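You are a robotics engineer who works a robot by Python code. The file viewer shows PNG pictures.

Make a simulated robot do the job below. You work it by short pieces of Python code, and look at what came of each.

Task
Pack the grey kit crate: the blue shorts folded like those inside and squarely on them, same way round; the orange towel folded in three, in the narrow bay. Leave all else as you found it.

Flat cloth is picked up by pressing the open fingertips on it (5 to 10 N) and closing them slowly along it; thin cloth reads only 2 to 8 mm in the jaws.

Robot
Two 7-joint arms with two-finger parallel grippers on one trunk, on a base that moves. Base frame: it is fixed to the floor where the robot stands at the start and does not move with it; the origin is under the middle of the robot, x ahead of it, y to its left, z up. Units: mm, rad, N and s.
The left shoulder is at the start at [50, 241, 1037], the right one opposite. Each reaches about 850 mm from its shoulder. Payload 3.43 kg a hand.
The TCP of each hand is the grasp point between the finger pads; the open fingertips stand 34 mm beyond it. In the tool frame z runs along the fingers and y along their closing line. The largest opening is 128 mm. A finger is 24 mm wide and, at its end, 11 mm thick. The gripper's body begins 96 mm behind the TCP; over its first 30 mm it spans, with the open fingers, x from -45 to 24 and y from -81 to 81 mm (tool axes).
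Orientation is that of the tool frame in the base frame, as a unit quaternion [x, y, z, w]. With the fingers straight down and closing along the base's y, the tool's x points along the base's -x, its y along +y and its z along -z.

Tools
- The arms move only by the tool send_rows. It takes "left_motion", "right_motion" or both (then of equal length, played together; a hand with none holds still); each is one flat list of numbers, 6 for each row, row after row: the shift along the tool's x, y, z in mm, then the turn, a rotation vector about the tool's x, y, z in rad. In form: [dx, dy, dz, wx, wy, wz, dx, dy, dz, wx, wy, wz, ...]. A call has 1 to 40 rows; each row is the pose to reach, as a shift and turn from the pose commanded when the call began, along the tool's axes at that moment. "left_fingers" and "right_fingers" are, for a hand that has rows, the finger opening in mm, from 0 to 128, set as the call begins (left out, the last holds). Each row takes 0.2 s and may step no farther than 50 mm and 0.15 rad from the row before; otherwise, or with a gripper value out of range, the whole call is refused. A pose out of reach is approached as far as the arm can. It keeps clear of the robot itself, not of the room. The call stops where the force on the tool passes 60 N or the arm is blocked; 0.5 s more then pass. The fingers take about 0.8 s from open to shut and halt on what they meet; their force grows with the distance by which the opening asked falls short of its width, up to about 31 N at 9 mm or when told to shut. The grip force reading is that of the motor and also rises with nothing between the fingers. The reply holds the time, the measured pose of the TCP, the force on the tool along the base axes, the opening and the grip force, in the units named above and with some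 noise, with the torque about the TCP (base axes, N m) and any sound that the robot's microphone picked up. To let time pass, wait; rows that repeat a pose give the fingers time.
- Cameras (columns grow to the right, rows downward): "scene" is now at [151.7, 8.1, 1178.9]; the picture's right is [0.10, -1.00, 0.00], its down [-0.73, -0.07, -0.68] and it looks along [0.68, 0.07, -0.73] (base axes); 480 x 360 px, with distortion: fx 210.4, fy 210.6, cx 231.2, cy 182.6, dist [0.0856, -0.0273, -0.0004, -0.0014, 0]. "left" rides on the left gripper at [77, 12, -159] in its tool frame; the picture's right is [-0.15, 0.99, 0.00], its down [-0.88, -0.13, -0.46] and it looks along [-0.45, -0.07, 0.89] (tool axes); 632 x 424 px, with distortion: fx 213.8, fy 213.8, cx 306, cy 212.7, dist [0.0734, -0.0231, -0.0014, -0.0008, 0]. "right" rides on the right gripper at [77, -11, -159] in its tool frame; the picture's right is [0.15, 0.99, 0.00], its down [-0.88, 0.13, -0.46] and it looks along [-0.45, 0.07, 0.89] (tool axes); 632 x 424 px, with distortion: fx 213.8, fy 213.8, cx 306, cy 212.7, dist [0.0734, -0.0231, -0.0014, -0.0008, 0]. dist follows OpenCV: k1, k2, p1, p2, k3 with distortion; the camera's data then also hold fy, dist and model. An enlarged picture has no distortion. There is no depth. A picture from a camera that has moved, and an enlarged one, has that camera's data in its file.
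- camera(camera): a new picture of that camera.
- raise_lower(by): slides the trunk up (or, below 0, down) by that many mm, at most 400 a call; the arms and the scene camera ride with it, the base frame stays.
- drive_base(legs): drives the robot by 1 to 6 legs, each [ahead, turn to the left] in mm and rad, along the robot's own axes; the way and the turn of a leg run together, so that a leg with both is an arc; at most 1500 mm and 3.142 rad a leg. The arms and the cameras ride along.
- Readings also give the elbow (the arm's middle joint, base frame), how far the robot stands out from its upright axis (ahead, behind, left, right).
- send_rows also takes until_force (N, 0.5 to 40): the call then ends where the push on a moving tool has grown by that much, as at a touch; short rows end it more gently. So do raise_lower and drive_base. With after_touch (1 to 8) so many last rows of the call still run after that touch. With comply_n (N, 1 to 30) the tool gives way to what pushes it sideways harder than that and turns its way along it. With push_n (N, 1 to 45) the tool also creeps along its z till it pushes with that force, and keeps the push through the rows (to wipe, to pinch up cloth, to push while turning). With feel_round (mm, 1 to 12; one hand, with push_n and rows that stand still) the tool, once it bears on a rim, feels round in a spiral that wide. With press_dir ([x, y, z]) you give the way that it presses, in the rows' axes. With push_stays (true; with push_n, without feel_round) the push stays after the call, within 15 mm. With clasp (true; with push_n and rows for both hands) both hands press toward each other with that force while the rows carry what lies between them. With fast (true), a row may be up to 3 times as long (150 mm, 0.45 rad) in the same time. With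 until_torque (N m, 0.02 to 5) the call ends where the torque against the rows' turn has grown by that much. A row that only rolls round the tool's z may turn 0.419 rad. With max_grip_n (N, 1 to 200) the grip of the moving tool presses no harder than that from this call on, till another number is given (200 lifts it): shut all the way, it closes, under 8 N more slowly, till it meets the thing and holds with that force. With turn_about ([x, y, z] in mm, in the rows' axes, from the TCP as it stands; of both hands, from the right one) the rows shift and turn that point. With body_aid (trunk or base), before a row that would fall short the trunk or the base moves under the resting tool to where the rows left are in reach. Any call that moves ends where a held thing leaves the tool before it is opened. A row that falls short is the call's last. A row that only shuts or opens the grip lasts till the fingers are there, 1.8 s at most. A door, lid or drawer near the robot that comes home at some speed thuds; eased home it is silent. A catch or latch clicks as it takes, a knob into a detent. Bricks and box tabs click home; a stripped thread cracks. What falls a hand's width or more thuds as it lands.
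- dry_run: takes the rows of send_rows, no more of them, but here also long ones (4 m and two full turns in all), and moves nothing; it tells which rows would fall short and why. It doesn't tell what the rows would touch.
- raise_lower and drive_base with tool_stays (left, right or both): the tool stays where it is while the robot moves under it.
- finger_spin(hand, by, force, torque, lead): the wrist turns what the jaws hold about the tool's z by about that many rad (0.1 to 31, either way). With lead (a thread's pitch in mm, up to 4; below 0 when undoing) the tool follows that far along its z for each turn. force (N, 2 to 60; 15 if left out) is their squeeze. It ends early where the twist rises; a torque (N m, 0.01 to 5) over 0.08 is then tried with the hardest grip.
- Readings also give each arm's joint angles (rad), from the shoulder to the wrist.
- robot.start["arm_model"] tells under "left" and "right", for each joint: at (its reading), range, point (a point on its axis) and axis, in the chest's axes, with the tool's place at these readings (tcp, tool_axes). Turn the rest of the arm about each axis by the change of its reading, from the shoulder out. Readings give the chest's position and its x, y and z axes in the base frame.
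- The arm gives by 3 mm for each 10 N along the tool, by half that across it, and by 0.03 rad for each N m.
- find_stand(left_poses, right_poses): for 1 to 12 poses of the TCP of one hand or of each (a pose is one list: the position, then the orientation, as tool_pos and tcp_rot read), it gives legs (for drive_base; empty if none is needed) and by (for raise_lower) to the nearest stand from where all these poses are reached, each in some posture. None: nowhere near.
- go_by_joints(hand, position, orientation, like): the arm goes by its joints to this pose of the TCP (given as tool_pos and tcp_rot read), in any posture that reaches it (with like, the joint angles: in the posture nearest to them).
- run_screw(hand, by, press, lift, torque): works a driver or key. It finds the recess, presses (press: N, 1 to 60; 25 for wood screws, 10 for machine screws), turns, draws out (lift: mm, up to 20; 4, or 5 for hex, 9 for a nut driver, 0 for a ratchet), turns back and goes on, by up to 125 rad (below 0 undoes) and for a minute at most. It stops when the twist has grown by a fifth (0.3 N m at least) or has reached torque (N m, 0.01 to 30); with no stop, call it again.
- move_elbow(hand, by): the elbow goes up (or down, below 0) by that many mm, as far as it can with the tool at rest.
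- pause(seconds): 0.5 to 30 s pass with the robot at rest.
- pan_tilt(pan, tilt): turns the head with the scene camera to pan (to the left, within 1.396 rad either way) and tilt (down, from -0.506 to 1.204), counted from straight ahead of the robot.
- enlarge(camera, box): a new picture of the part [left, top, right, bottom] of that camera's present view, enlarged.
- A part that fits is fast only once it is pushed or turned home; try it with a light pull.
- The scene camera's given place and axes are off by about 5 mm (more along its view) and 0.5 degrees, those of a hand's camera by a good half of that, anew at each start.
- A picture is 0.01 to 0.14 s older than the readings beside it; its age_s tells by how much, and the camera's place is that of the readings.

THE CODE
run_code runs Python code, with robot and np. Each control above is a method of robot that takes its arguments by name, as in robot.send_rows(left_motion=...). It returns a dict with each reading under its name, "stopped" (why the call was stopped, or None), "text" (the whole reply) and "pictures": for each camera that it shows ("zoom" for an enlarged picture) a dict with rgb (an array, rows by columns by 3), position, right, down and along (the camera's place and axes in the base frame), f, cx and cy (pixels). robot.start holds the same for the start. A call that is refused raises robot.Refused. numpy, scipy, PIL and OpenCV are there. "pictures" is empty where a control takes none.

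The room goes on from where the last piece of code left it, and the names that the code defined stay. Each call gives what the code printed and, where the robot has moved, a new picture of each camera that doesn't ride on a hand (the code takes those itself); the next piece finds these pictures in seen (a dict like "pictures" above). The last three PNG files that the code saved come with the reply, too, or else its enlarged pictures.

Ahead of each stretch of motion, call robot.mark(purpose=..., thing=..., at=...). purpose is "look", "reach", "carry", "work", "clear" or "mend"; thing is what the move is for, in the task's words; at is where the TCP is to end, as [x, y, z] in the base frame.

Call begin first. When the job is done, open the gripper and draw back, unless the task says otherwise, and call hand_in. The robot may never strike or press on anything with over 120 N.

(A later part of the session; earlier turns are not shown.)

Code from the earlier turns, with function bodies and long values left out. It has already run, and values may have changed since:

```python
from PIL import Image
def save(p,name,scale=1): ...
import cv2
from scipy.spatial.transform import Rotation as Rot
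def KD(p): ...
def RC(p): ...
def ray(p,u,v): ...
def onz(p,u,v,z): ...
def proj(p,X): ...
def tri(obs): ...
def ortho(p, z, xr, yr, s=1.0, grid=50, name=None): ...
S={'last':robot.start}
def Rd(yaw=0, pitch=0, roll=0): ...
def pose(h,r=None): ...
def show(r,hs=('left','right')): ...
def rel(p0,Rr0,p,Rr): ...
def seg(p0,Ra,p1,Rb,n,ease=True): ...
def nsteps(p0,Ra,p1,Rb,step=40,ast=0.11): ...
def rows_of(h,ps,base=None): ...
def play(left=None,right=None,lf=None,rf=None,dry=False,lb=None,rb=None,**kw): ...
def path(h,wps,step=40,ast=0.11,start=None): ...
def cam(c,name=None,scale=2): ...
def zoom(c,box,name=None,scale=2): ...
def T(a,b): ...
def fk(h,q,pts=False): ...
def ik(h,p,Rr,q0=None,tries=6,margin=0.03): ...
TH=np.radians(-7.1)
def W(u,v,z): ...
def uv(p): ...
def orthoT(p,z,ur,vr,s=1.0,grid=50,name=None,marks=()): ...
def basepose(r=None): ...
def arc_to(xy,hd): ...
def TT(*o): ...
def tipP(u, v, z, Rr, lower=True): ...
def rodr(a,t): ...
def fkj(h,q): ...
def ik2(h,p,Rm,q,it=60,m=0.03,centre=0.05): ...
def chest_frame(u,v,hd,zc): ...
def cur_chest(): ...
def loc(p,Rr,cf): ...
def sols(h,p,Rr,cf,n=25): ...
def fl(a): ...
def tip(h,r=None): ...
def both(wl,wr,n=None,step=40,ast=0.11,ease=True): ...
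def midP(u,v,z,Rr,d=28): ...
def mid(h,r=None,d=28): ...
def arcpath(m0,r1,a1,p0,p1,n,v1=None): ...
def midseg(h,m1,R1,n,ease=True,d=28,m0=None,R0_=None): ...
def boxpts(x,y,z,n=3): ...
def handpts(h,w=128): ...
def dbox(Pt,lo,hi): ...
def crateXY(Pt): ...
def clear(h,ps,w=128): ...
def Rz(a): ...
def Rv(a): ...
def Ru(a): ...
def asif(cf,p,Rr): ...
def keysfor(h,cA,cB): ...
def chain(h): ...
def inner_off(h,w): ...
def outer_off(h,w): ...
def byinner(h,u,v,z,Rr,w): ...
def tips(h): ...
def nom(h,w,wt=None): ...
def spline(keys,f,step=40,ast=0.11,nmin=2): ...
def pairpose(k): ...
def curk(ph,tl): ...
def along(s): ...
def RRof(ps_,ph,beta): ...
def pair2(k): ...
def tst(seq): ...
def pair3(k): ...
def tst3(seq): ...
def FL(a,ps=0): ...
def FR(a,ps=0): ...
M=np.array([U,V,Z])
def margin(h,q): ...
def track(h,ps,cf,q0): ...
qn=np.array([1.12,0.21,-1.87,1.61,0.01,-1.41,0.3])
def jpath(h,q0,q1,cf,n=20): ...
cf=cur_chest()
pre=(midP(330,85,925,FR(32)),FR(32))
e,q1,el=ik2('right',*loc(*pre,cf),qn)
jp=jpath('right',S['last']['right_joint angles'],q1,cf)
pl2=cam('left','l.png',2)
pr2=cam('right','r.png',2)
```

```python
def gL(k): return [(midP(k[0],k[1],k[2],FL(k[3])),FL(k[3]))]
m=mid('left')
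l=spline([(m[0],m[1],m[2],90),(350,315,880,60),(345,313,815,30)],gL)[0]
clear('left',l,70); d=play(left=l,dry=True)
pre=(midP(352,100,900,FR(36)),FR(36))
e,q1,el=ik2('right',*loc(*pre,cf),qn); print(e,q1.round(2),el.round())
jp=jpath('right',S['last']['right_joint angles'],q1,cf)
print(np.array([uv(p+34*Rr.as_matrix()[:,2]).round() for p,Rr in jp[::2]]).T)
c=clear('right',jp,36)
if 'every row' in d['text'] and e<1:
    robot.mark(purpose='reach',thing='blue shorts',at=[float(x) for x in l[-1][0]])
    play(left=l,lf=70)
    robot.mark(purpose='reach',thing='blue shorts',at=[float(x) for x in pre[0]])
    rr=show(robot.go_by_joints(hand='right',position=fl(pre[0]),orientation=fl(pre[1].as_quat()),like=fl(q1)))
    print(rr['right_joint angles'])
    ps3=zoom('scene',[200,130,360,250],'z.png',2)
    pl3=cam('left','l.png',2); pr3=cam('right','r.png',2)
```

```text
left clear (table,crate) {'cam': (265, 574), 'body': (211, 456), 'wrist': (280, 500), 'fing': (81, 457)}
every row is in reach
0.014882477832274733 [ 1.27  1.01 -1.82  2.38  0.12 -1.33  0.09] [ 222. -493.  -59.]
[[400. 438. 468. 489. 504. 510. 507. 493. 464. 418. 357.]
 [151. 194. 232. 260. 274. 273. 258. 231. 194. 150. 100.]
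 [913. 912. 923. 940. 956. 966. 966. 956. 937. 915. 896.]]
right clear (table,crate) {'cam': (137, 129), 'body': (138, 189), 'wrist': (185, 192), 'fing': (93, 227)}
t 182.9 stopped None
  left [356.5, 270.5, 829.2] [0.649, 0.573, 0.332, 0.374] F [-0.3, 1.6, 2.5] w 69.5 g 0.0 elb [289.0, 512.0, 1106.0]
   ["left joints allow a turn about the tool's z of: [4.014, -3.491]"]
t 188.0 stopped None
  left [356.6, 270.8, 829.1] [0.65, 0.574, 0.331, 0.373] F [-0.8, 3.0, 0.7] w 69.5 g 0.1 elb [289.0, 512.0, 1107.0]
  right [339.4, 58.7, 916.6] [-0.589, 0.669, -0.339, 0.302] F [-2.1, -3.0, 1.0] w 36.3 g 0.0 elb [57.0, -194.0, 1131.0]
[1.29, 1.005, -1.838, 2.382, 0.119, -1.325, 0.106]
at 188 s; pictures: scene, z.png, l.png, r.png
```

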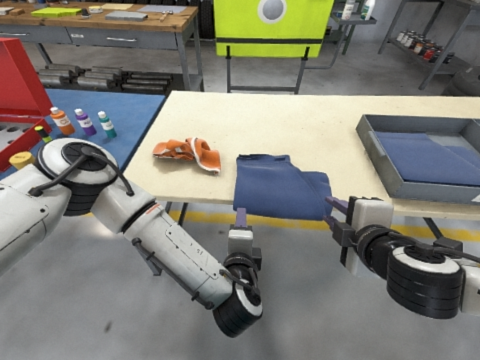

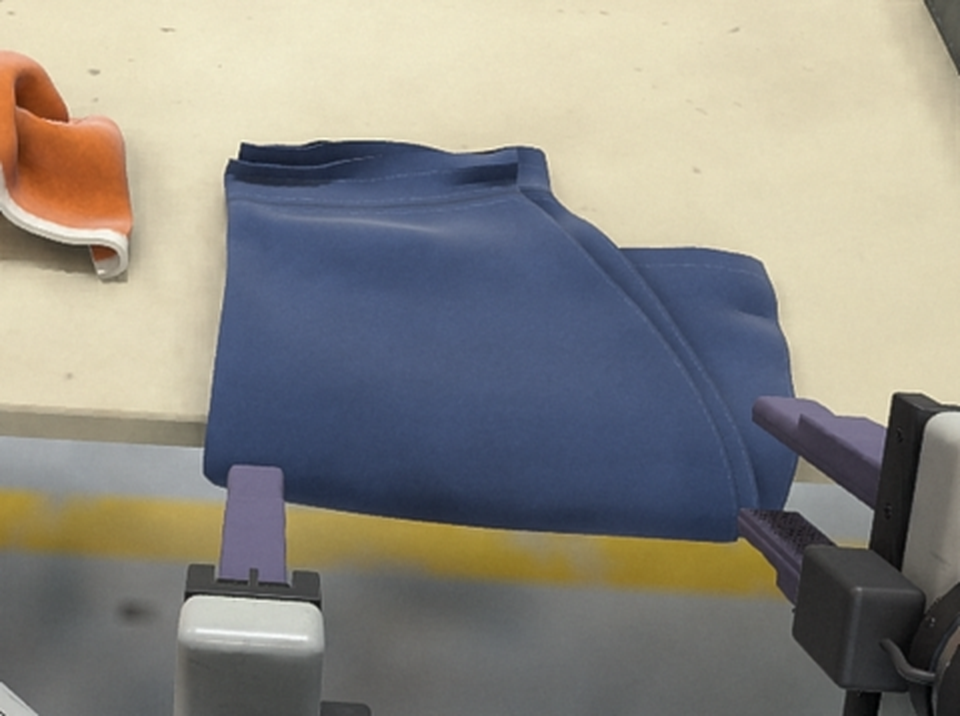

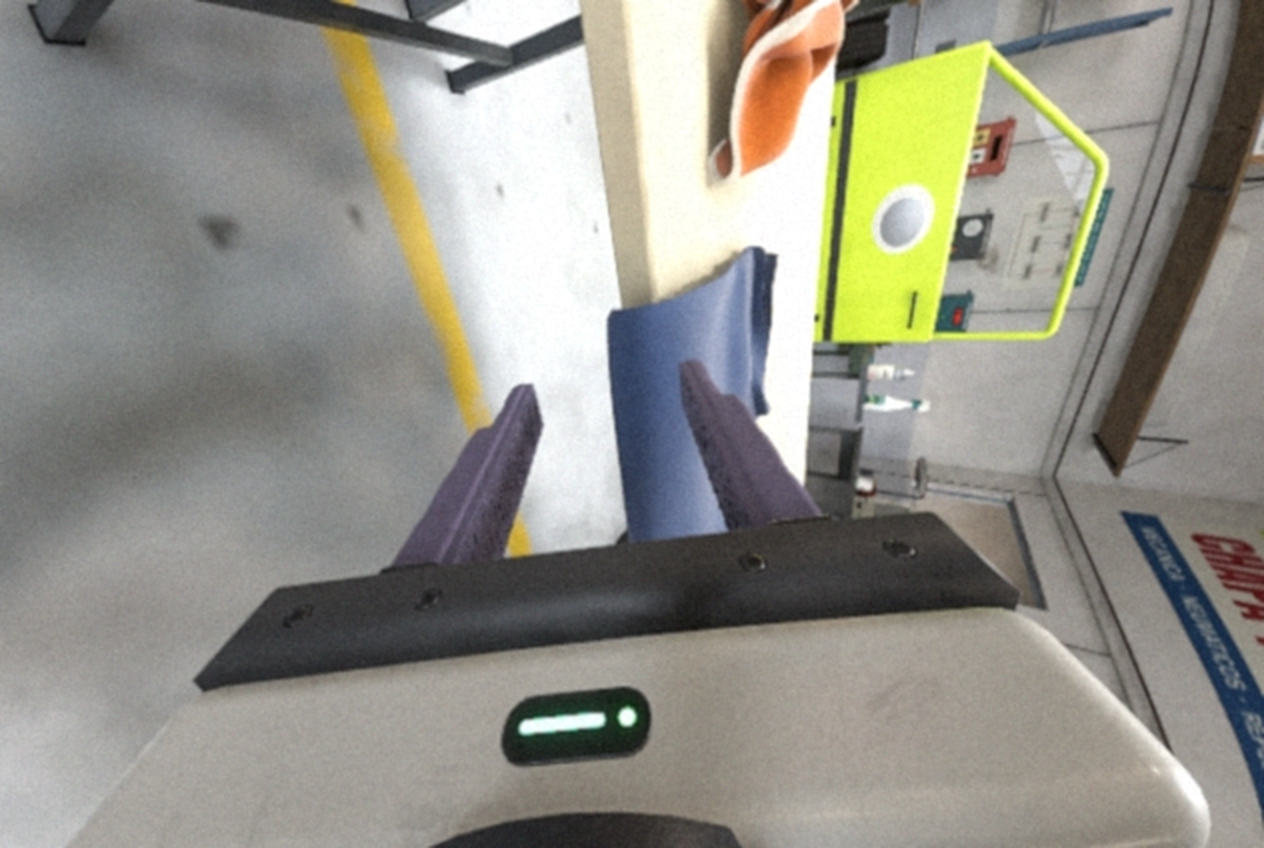

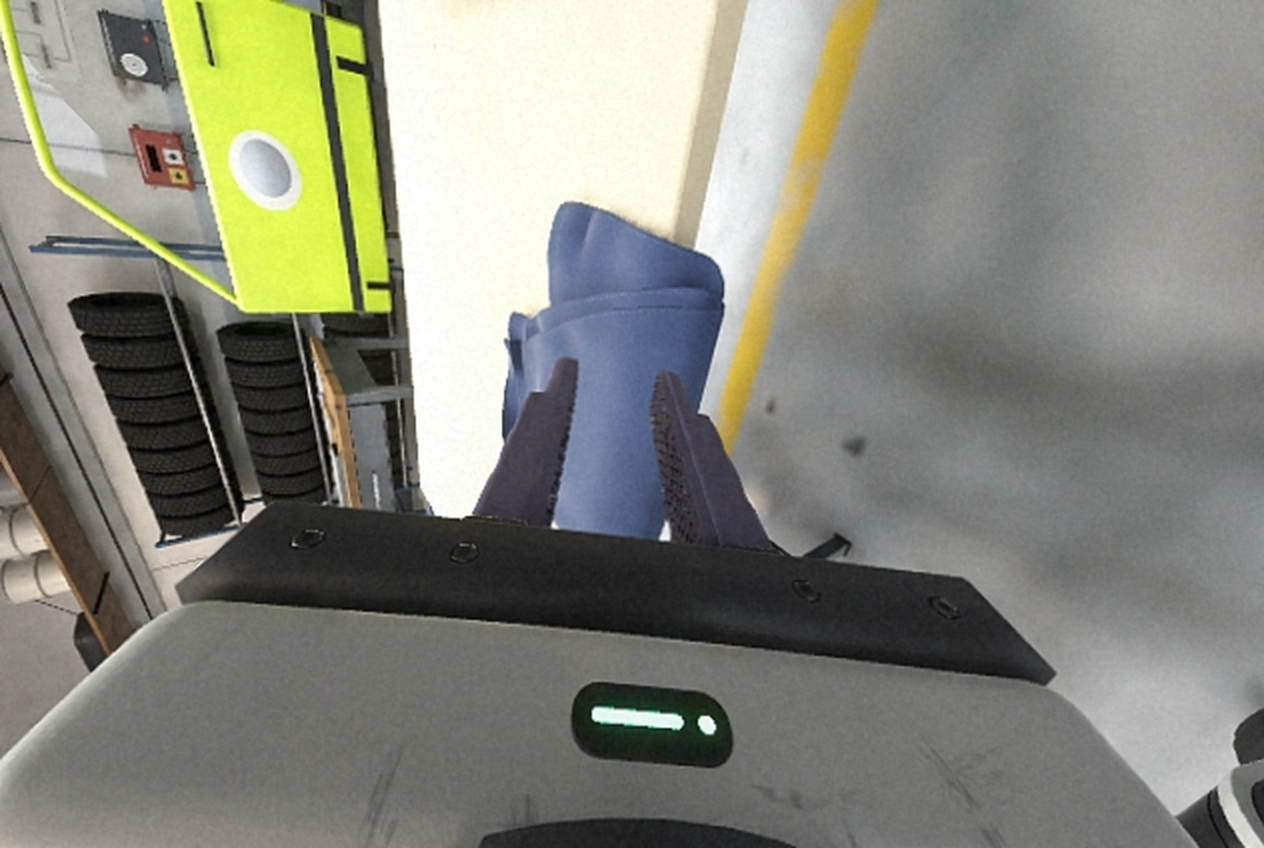

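```python
print('left end',TT((pl2,649,290,2),(pl3,611,313,2)), TT((pl2,649,290,2),(pl3,611,313,2),(ps3,205,472,2)))
print('right end',TT((pr2,567,10,2),(pr3,722,304,2)),TT((pr3,722,304,2),(ps3,737,540,2)))
print('edge', uv(onz(pl2,686/2,270/2,799.5)), uv(onz(pl3,650/2,290/2,799.5)), uv(onz(pr3,678/2,230/2,799.5)), uv(onz(pl3,632/2,100/2,799.5)),uv(onz(pr3,716/2,10/2,799.5)))
zl3=zoom('left',[270,110,400,280],'l.png',2)
zr3=zoom('right',[230,80,390,280],'r.png',2)
```

```text
left end (array([409.2, 332.5, 781.2]), [0.7, 0.7]) (array([408.9, 335.9, 784.9]), [3.3, 3.7, 6.0])
right end (array([395.4,  73.7, 786.7]), [3.3, 3.3]) (array([393.2,  71. , 784.4]), [1.6, 1.6])
edge [434.9 344.7 799.5] [427.  341.7 799.5] [434.   33.  799.5] [427.8 431.1 799.5] [438.3 -71.9 799.5]
at 188 s; pictures: l.png, r.png
```

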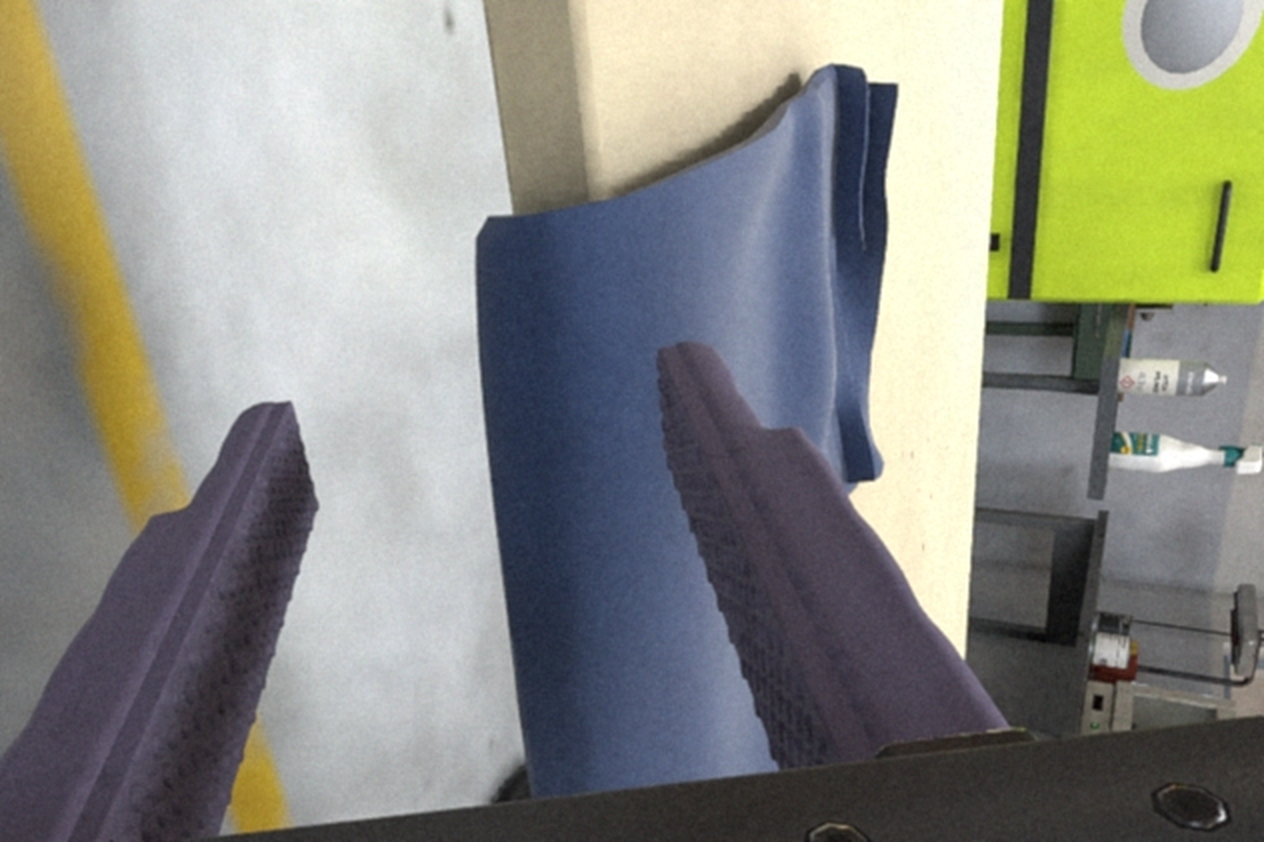

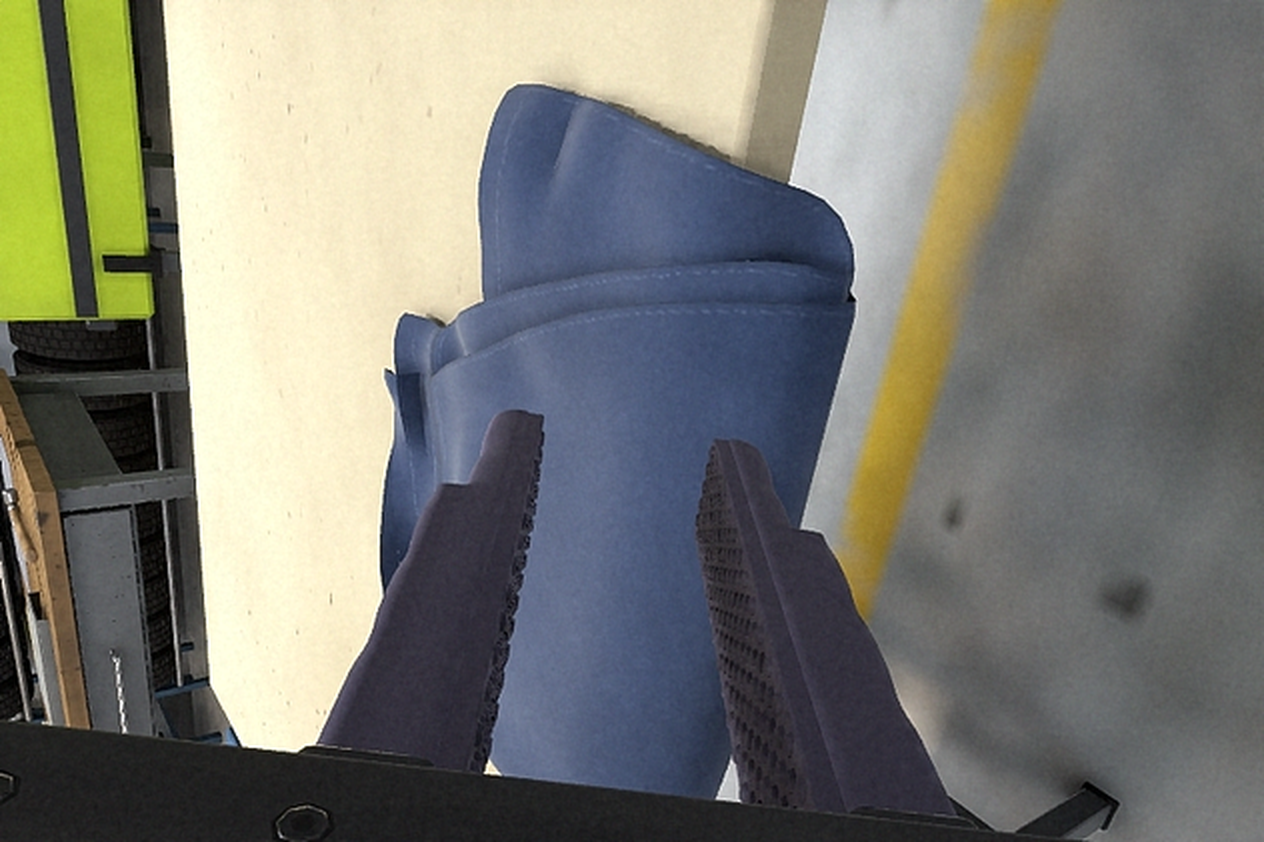

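```python
def g2(k): return [(midP(k[0],k[1],k[2],FL(k[3])),FL(k[3])),(midP(k[4],k[5],k[6],FR(k[7])),FR(k[7]))]
ml,mr=mid('left'),mid('right')
keys=[(*ml,30,*mr,36),(360,312,800,21,360,104,825,24),(385,312,795,16,380,105,798,17),(419,312,794,15,411,105,795,15)]
l,r=spline(keys,g2,step=25,ast=0.08)
print(len(l))
clear('left',l,70); clear('right',r,70); d=play(l,r,dry=True)
def ftips(h,p,Rr,w):
    a=uv(p+Rr.apply([0,w/2,34])); b=uv(p+Rr.apply([0,-w/2,34])); return (a,b) if a[2]<b[2] else (b,a)
for a,b in zip(l,r): print(np.round(ftips('left',*a,70))[:,[0,2]].ravel(), np.round(ftips('right',*b,70))[:,[0,2]].ravel())
```

```text
8
left clear (table,crate) {'cam': (194, 562), 'body': (140, 446), 'wrist': (209, 485), 'fing': (23, 447)}
right clear (table,crate) {'cam': (202, 283), 'body': (148, 289), 'wrist': (217, 334), 'fing': (29, 245)}
every row is in reach
[333. 779. 367. 840.] [337. 856. 377. 914.]
[337. 774. 369. 837.] [340. 834. 377. 893.]
[344. 770. 372. 834.] [345. 813. 378. 875.]
[351. 766. 377. 831.] [350. 794. 379. 858.]
[364. 762. 386. 829.] [360. 775. 385. 840.]
[382. 760. 401. 827.] [376. 763. 397. 830.]
[403. 759. 422. 826.] [396. 760. 414. 828.]
[416. 759. 434. 826.] [408. 760. 426. 827.]
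at 188 s; pictures: scene
```

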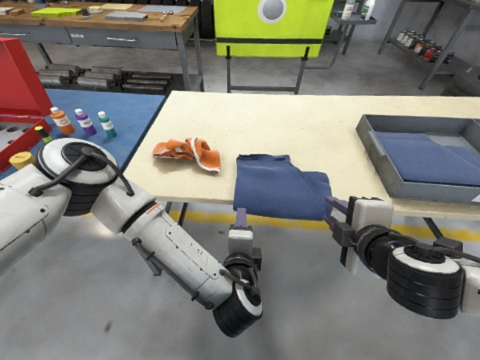

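```python
robot.mark(purpose='reach',thing='blue shorts',at=[float(x) for x in l[-1][0]])
rr=play(l,r,lf=70,rf=70)
zl4=zoom('left',[220,100,420,280],'l.png',2)
zr4=zoom('right',[200,80,420,280],'r.png',2)
ps4=zoom('scene',[200,130,360,250],'z.png',2)
```

```text
t 190.1 stopped None
  left [428.2, 261.5, 801.2] [0.593, 0.525, 0.404, 0.458] F [-2.0, 1.8, 1.9] w 69.5 g 0.1 elb [265.0, 521.0, 1043.0]
  right [393.8, 56.3, 802.7] [-0.526, 0.594, -0.457, 0.401] F [-2.7, -1.7, 1.2] w 70.3 g 0.1 elb [79.0, -143.0, 1039.0]
   ["left joints allow a turn about the tool's z of: [4.014, -3.142]", "right joints allow a turn about the tool's z of: [4.363, -3.84]"]
at 190 s; pictures: scene, l.png, r.png, z.png
```

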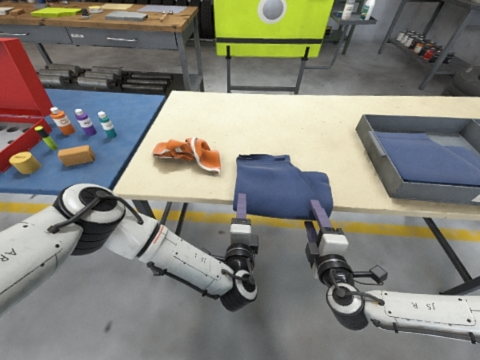

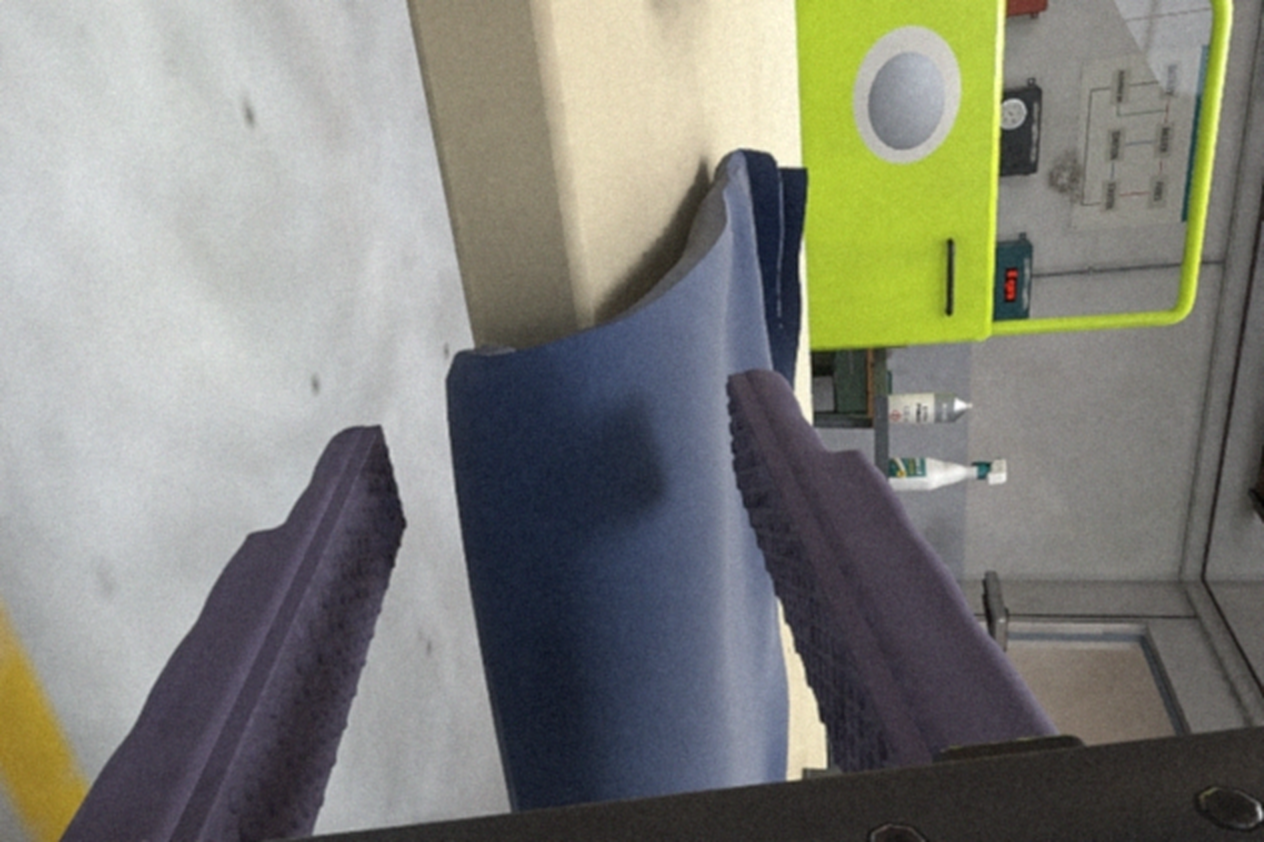

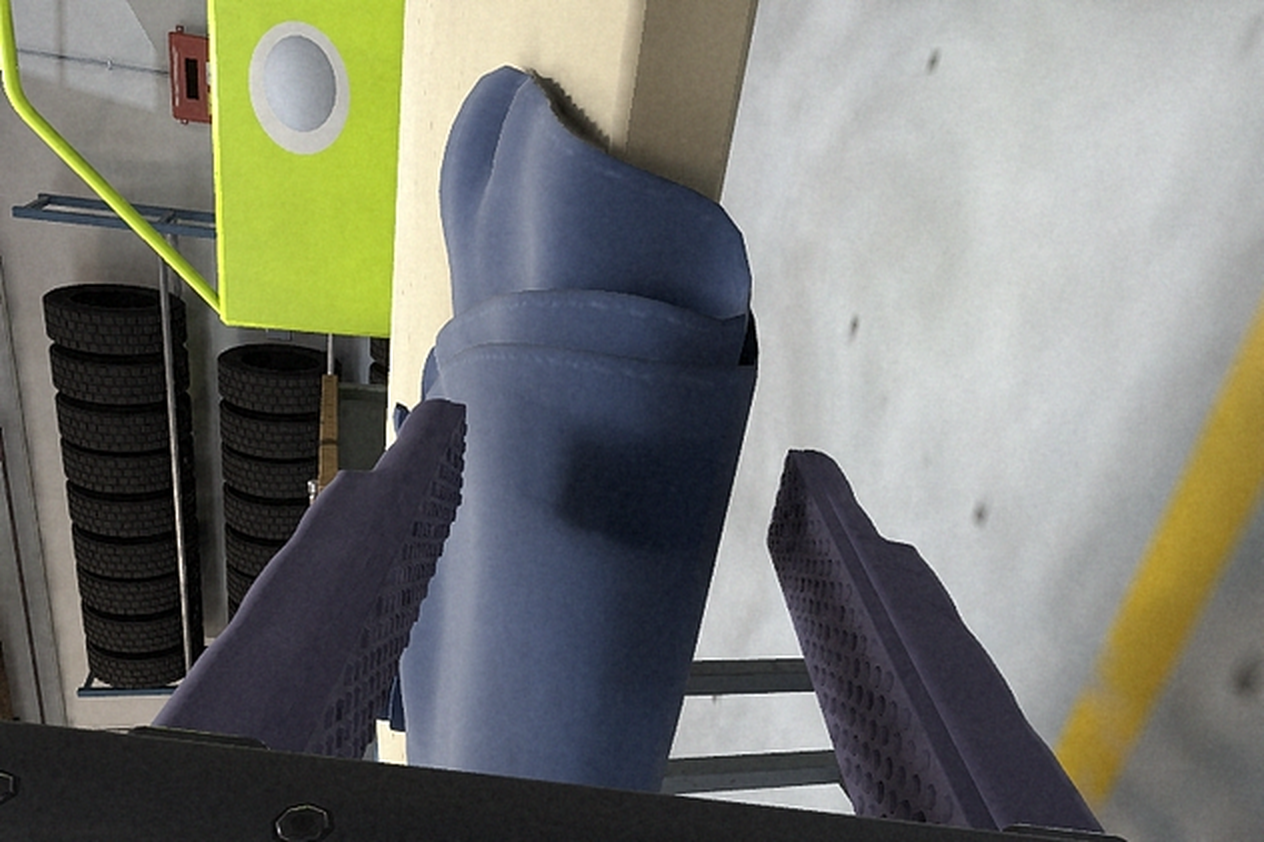

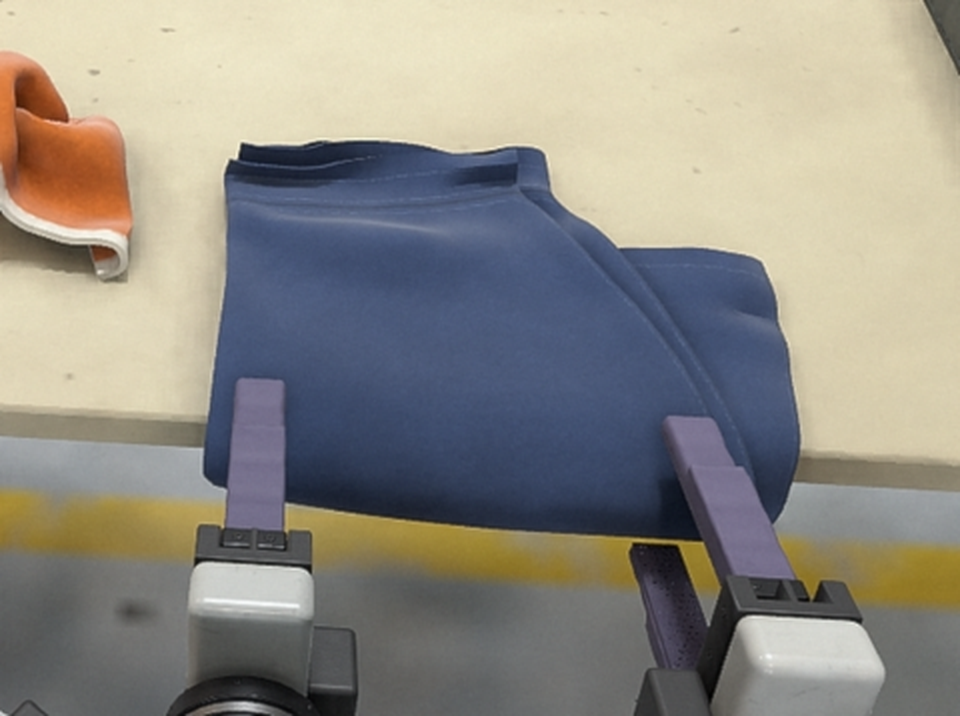

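```python
print('left apex',TT((zl3,480,232,2),(zl4,450,368,2),(pl2,649,292,2)), TT((zl4,450,368,2),(pl2,649,292,2)))
print('right apex',TT((zr3,855,303,2),(zr4,756,366,2)),TT((zr4,756,366,2),(pr2,567,10,2)),TT((zr4,756,366,2),(ps4,737,540,2)))
# table edge: bottom edge of the front face as seen from low, top edge from above
for p,x,y in ((zl4,570,200),(zr4,633,60)):
    o=np.array(p['position']); d=ray(p,x/2,y/2); 
    d=d[1] if isinstance(d,tuple) else d
    o=uv(o); d=M@d
    print([ (o+d*(uu-o[0])/d[0]).round(1) for uu in (430,437)])
print(mid('left'),mid('right'))
```

```text
left apex (array([409.7, 331.6, 778.2]), [0.6, 1.7, 1.8]) (array([409.6, 331.4, 777.6]), [1.7, 1.7])
right apex (array([401.1,  73.9, 773.3]), [0.4, 0.4]) (array([394.2,  76. , 779.2]), [4.9, 4.9]) (array([394.2,  70.4, 778.2]), [1.8, 1.8])
[array([430. , 357.5, 799.1]), array([437. , 356.3, 797.1])]
[array([430. ,  22.7, 800. ]), array([437. ,  22.6, 798. ])]
[419.7 312.4 794.1] [410.9 104.5 795.4]
at 190 s; pictures: none, as the robot has not moved
```

```python
def lowP(u,v,z,Rr,w):
    ax=Rr.as_matrix(); s=-np.sign(ax[2,1])
    return (W(u,v,z)-34*ax[:,2]-s*w/2*ax[:,1],Rr)
kl=[(422,312,760),(425,312,767),(425,312,779),(424,312,790),(423,312,795)]
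kr=[(415,104,760),(420,104,767),(420,104,779),(418,104,790),(417,104,795)]
l=[lowP(*k,FL(a),70) for k,a in zip(kl,(15,14,13,12,12))]; r=[lowP(*k,FR(a),70) for k,a in zip(kr,(15,14,13,12,12))]
clear('left',l,70); clear('right',r,70); d=play(l,r,dry=True)
assert 'every row' in d['text']
robot.mark(purpose='reach',thing='blue shorts',at=[float(x) for x in lowP(424,312,802,FL(12),12)[0]])
rr=play(l,r)
zl5=zoom('left',[220,100,420,280],'l.png',2)
zr5=zoom('right',[200,80,420,280],'r.png',2)
ps5=zoom('scene',[200,130,360,250],'z.png',2)
```

```text
left clear (table,crate) {'cam': (188, 559), 'body': (134, 444), 'wrist': (203, 481), 'fing': (12, 446)}
right clear (table,crate) {'cam': (193, 274), 'body': (139, 283), 'wrist': (208, 325), 'fing': (17, 241)}
every row is in reach
t 191.6 stopped None
  left [432.0, 259.9, 836.4] [0.583, 0.514, 0.417, 0.471] F [-1.6, 2.4, 0.0] w 69.5 g 0.1 elb [272.0, 526.0, 1057.0]
  right [400.8, 55.1, 835.9] [-0.514, 0.583, -0.472, 0.417] F [-3.1, -3.1, 1.1] w 70.3 g 0.2 elb [76.0, -151.0, 1048.0]
   ["left joints allow a turn about the tool's z of: [4.014, -3.142]", "right joints allow a turn about the tool's z of: [4.363, -3.84]"]
at 192 s; pictures: scene, l.png, r.png, z.png
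```

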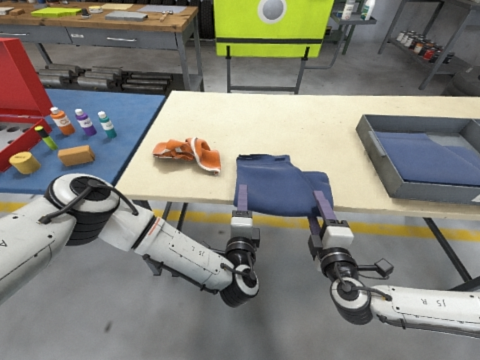

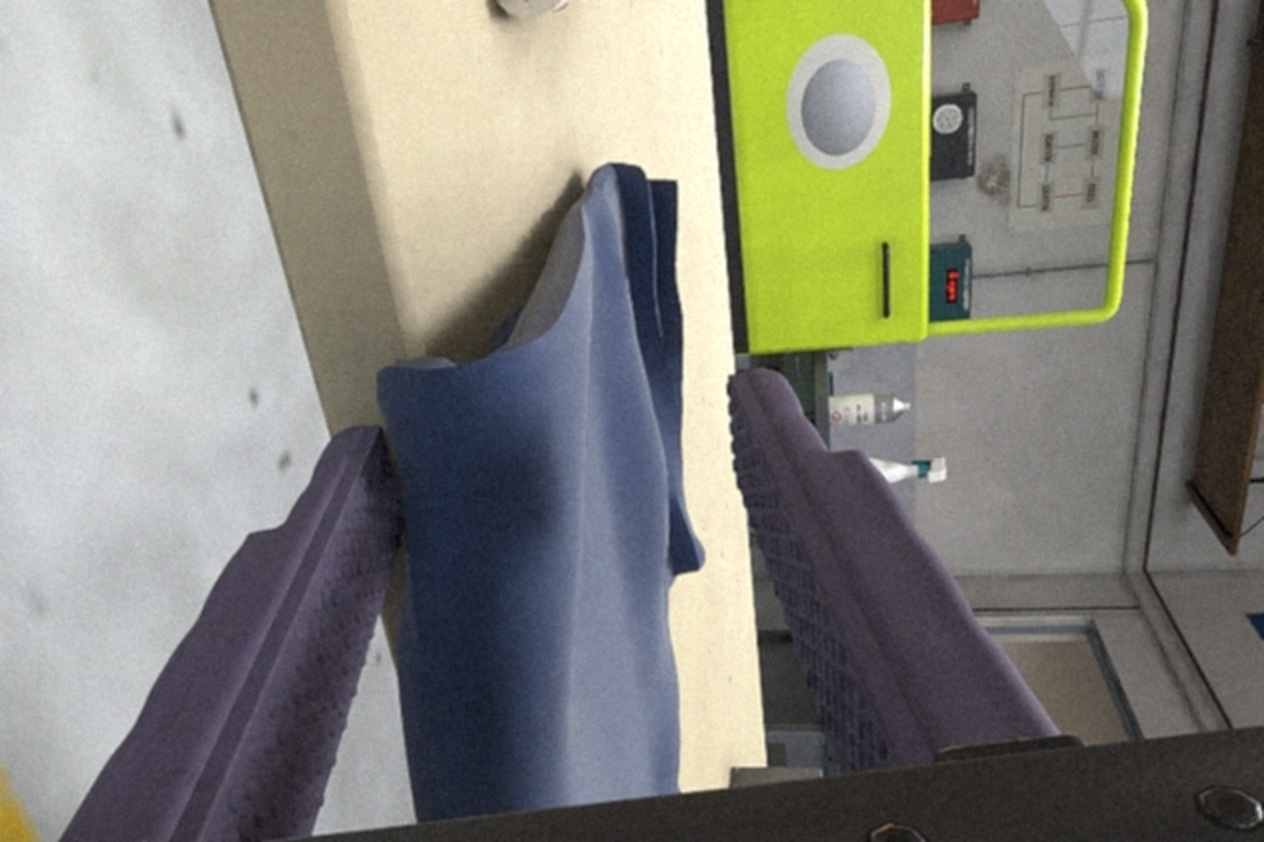

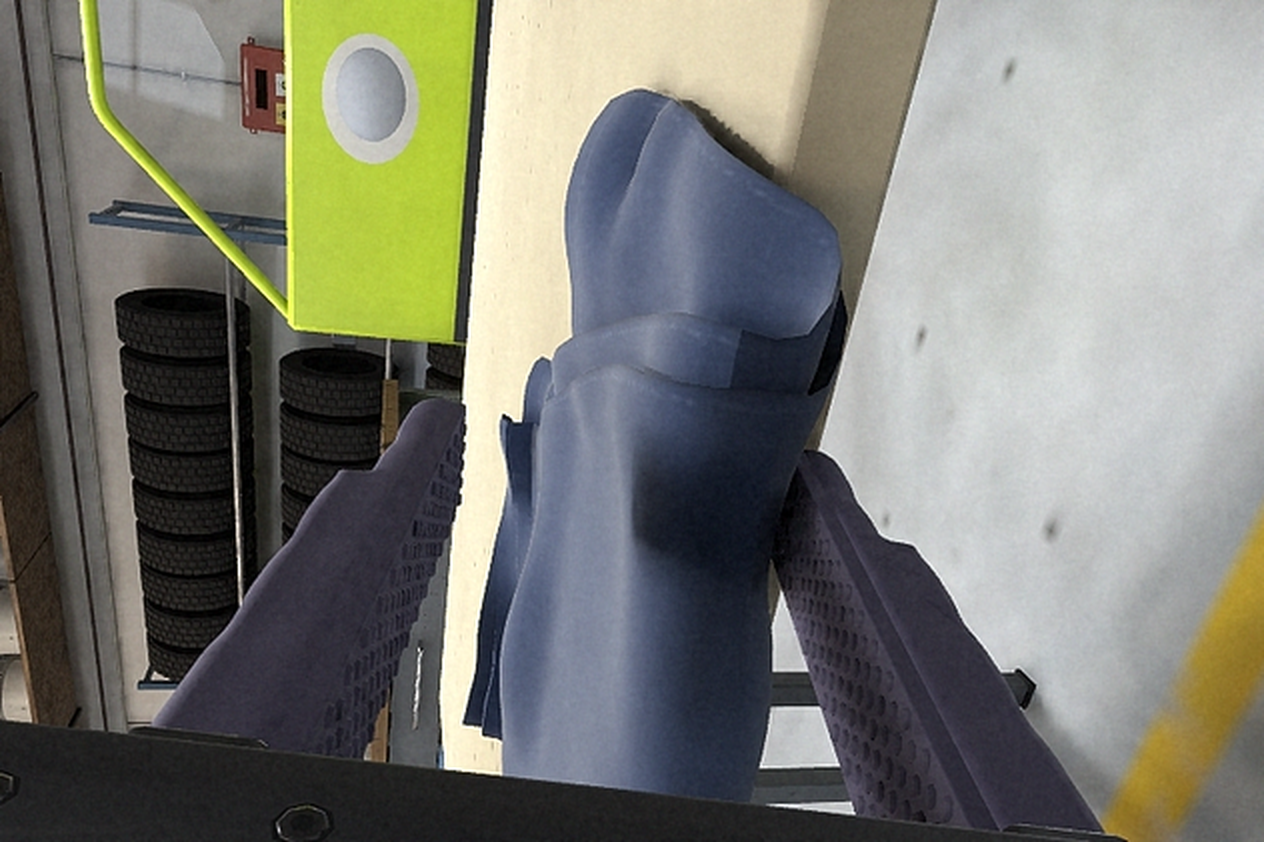

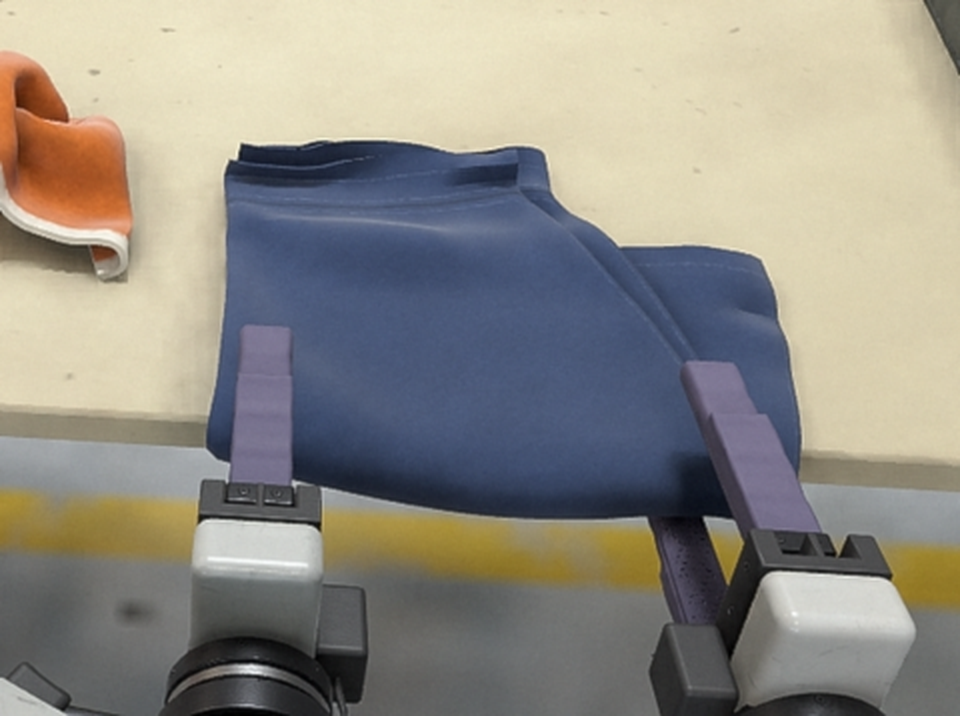

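```python
def intool(h,X): 
    p,Rr=pose(h); return Rr.inv().apply(W(*X)-p)
print('left',TT((zl5,380,375,2),(ps5,208,448,2)))
print('right',TT((zr5,822,392,2),(ps5,752,515,2)))
# where does the lower pad's centre line project (tool z 34..0)?
for h,p,nm in (('left',zl5,'l.png'),('right',zr5,'r.png')):
    P0,Rr=pose(h); ax=Rr.as_matrix(); s=-np.sign(ax[2,1]); im=np.array(Image.open(nm))
    for zt in (34,24,14,4):
        a=proj(p,P0+Rr.apply([12,s*35,zt])); b=proj(p,P0+Rr.apply([-12,s*35,zt]))
        a=np.ravel(a)[:2]*2; b=np.ravel(b)[:2]*2
        cv2.line(im,tuple(int(x) for x in a),tuple(int(x) for x in b),(255,255,0),1)
    c=np.ravel(proj(p,P0+Rr.apply([0,s*35,20])))[:2]*2
    x0,y0=int(c[0])-150,int(c[1])-150
    Image.fromarray(im[y0:y0+300,x0:x0+300]).resize((900,900),Image.LANCZOS).save(nm[0]+'2.png')
```

```text
left (array([411.3, 336.7, 803.3]), [4.0, 4.0])
right (array([392.6,  71.1, 802.5]), [2.0, 2.0])
at 192 s; pictures: l2.png, r2.png
```

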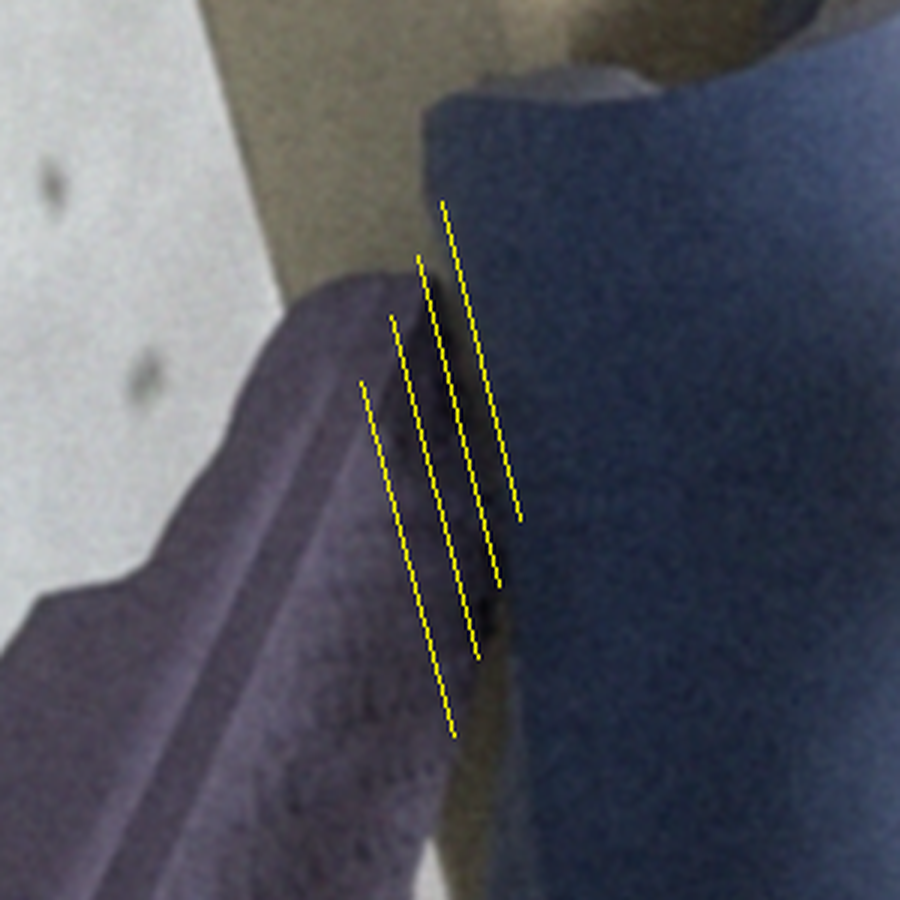

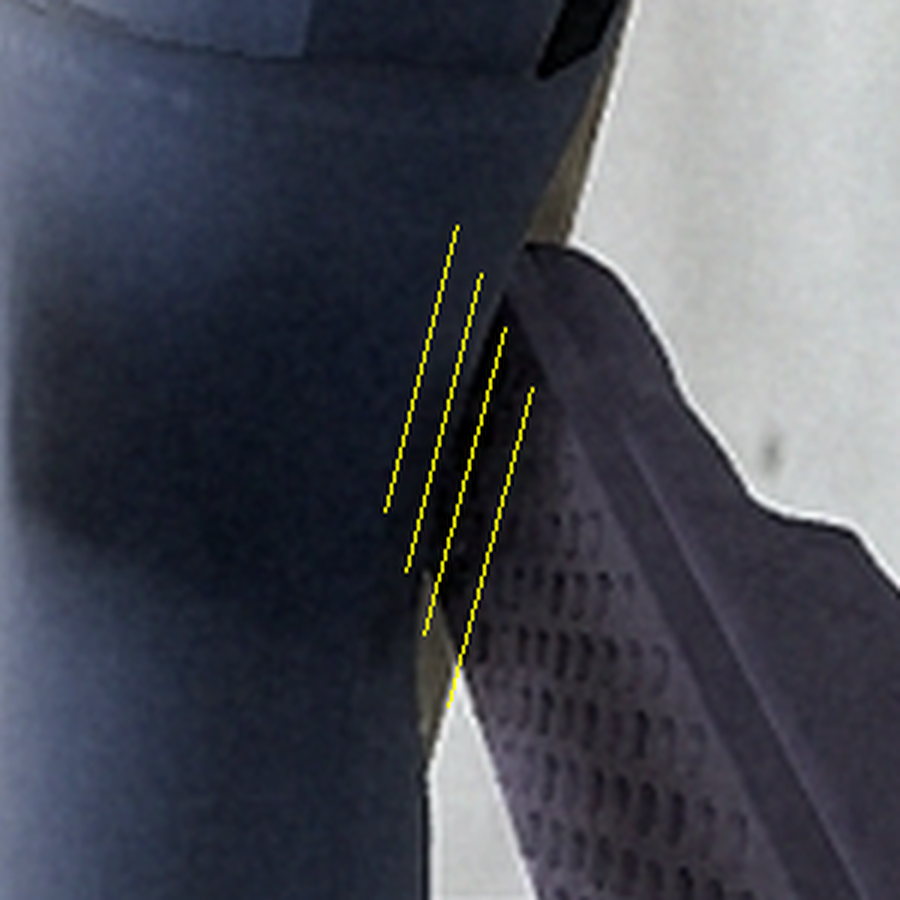

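```python
kl=[(421,312,806),(418,312,820),(418,312,832),(426,312,833),(437,312,828),(447,312,823)]
kr=[(414,104,806),(411,104,820),(411,104,832),(418,104,833),(427,104,829),(436,104,824)]
aa=(14,18,22,25,26,26)
l=[lowP(*k,FL(a),70) for k,a in zip(kl,aa)]; r=[lowP(*k,FR(a),70) for k,a in zip(kr,aa)]
clear('left',l,70); clear('right',r,70); d=play(l,r,dry=True)
assert 'every row' in d['text']
robot.mark(purpose='reach',thing='blue shorts',at=[float(x) for x in l[-1][0]])
rr=play(l,r)
zl6=zoom('left',[220,100,420,280],'l.png',2)
zr6=zoom('right',[200,80,420,280],'r.png',2)
ps6=zoom('scene',[200,130,360,250],'z.png',2)
```

```text
left clear (table,crate) {'cam': (192, 549), 'body': (133, 437), 'wrist': (201, 465), 'fing': (13, 444)}
right clear (table,crate) {'cam': (201, 257), 'body': (142, 274), 'wrist': (211, 306), 'fing': (15, 238)}
every row is in reach
t 193.1 stopped None
  left [466.7, 256.5, 869.9] [0.636, 0.563, 0.349, 0.397] F [-4.4, 0.4, 3.3] w 69.5 g 0.0 elb [291.0, 551.0, 1105.0]
  right [430.9, 51.0, 870.0] [-0.563, 0.634, -0.398, 0.35] F [-4.1, -2.1, 2.4] w 70.3 g 0.1 elb [90.0, -165.0, 1096.0]
   ["left joints allow a turn about the tool's z of: [4.014, -3.665]", "right joints allow a turn about the tool's z of: [4.363, -3.84]"]
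at 193 s; pictures: scene, l.png, r.png, z.png
```

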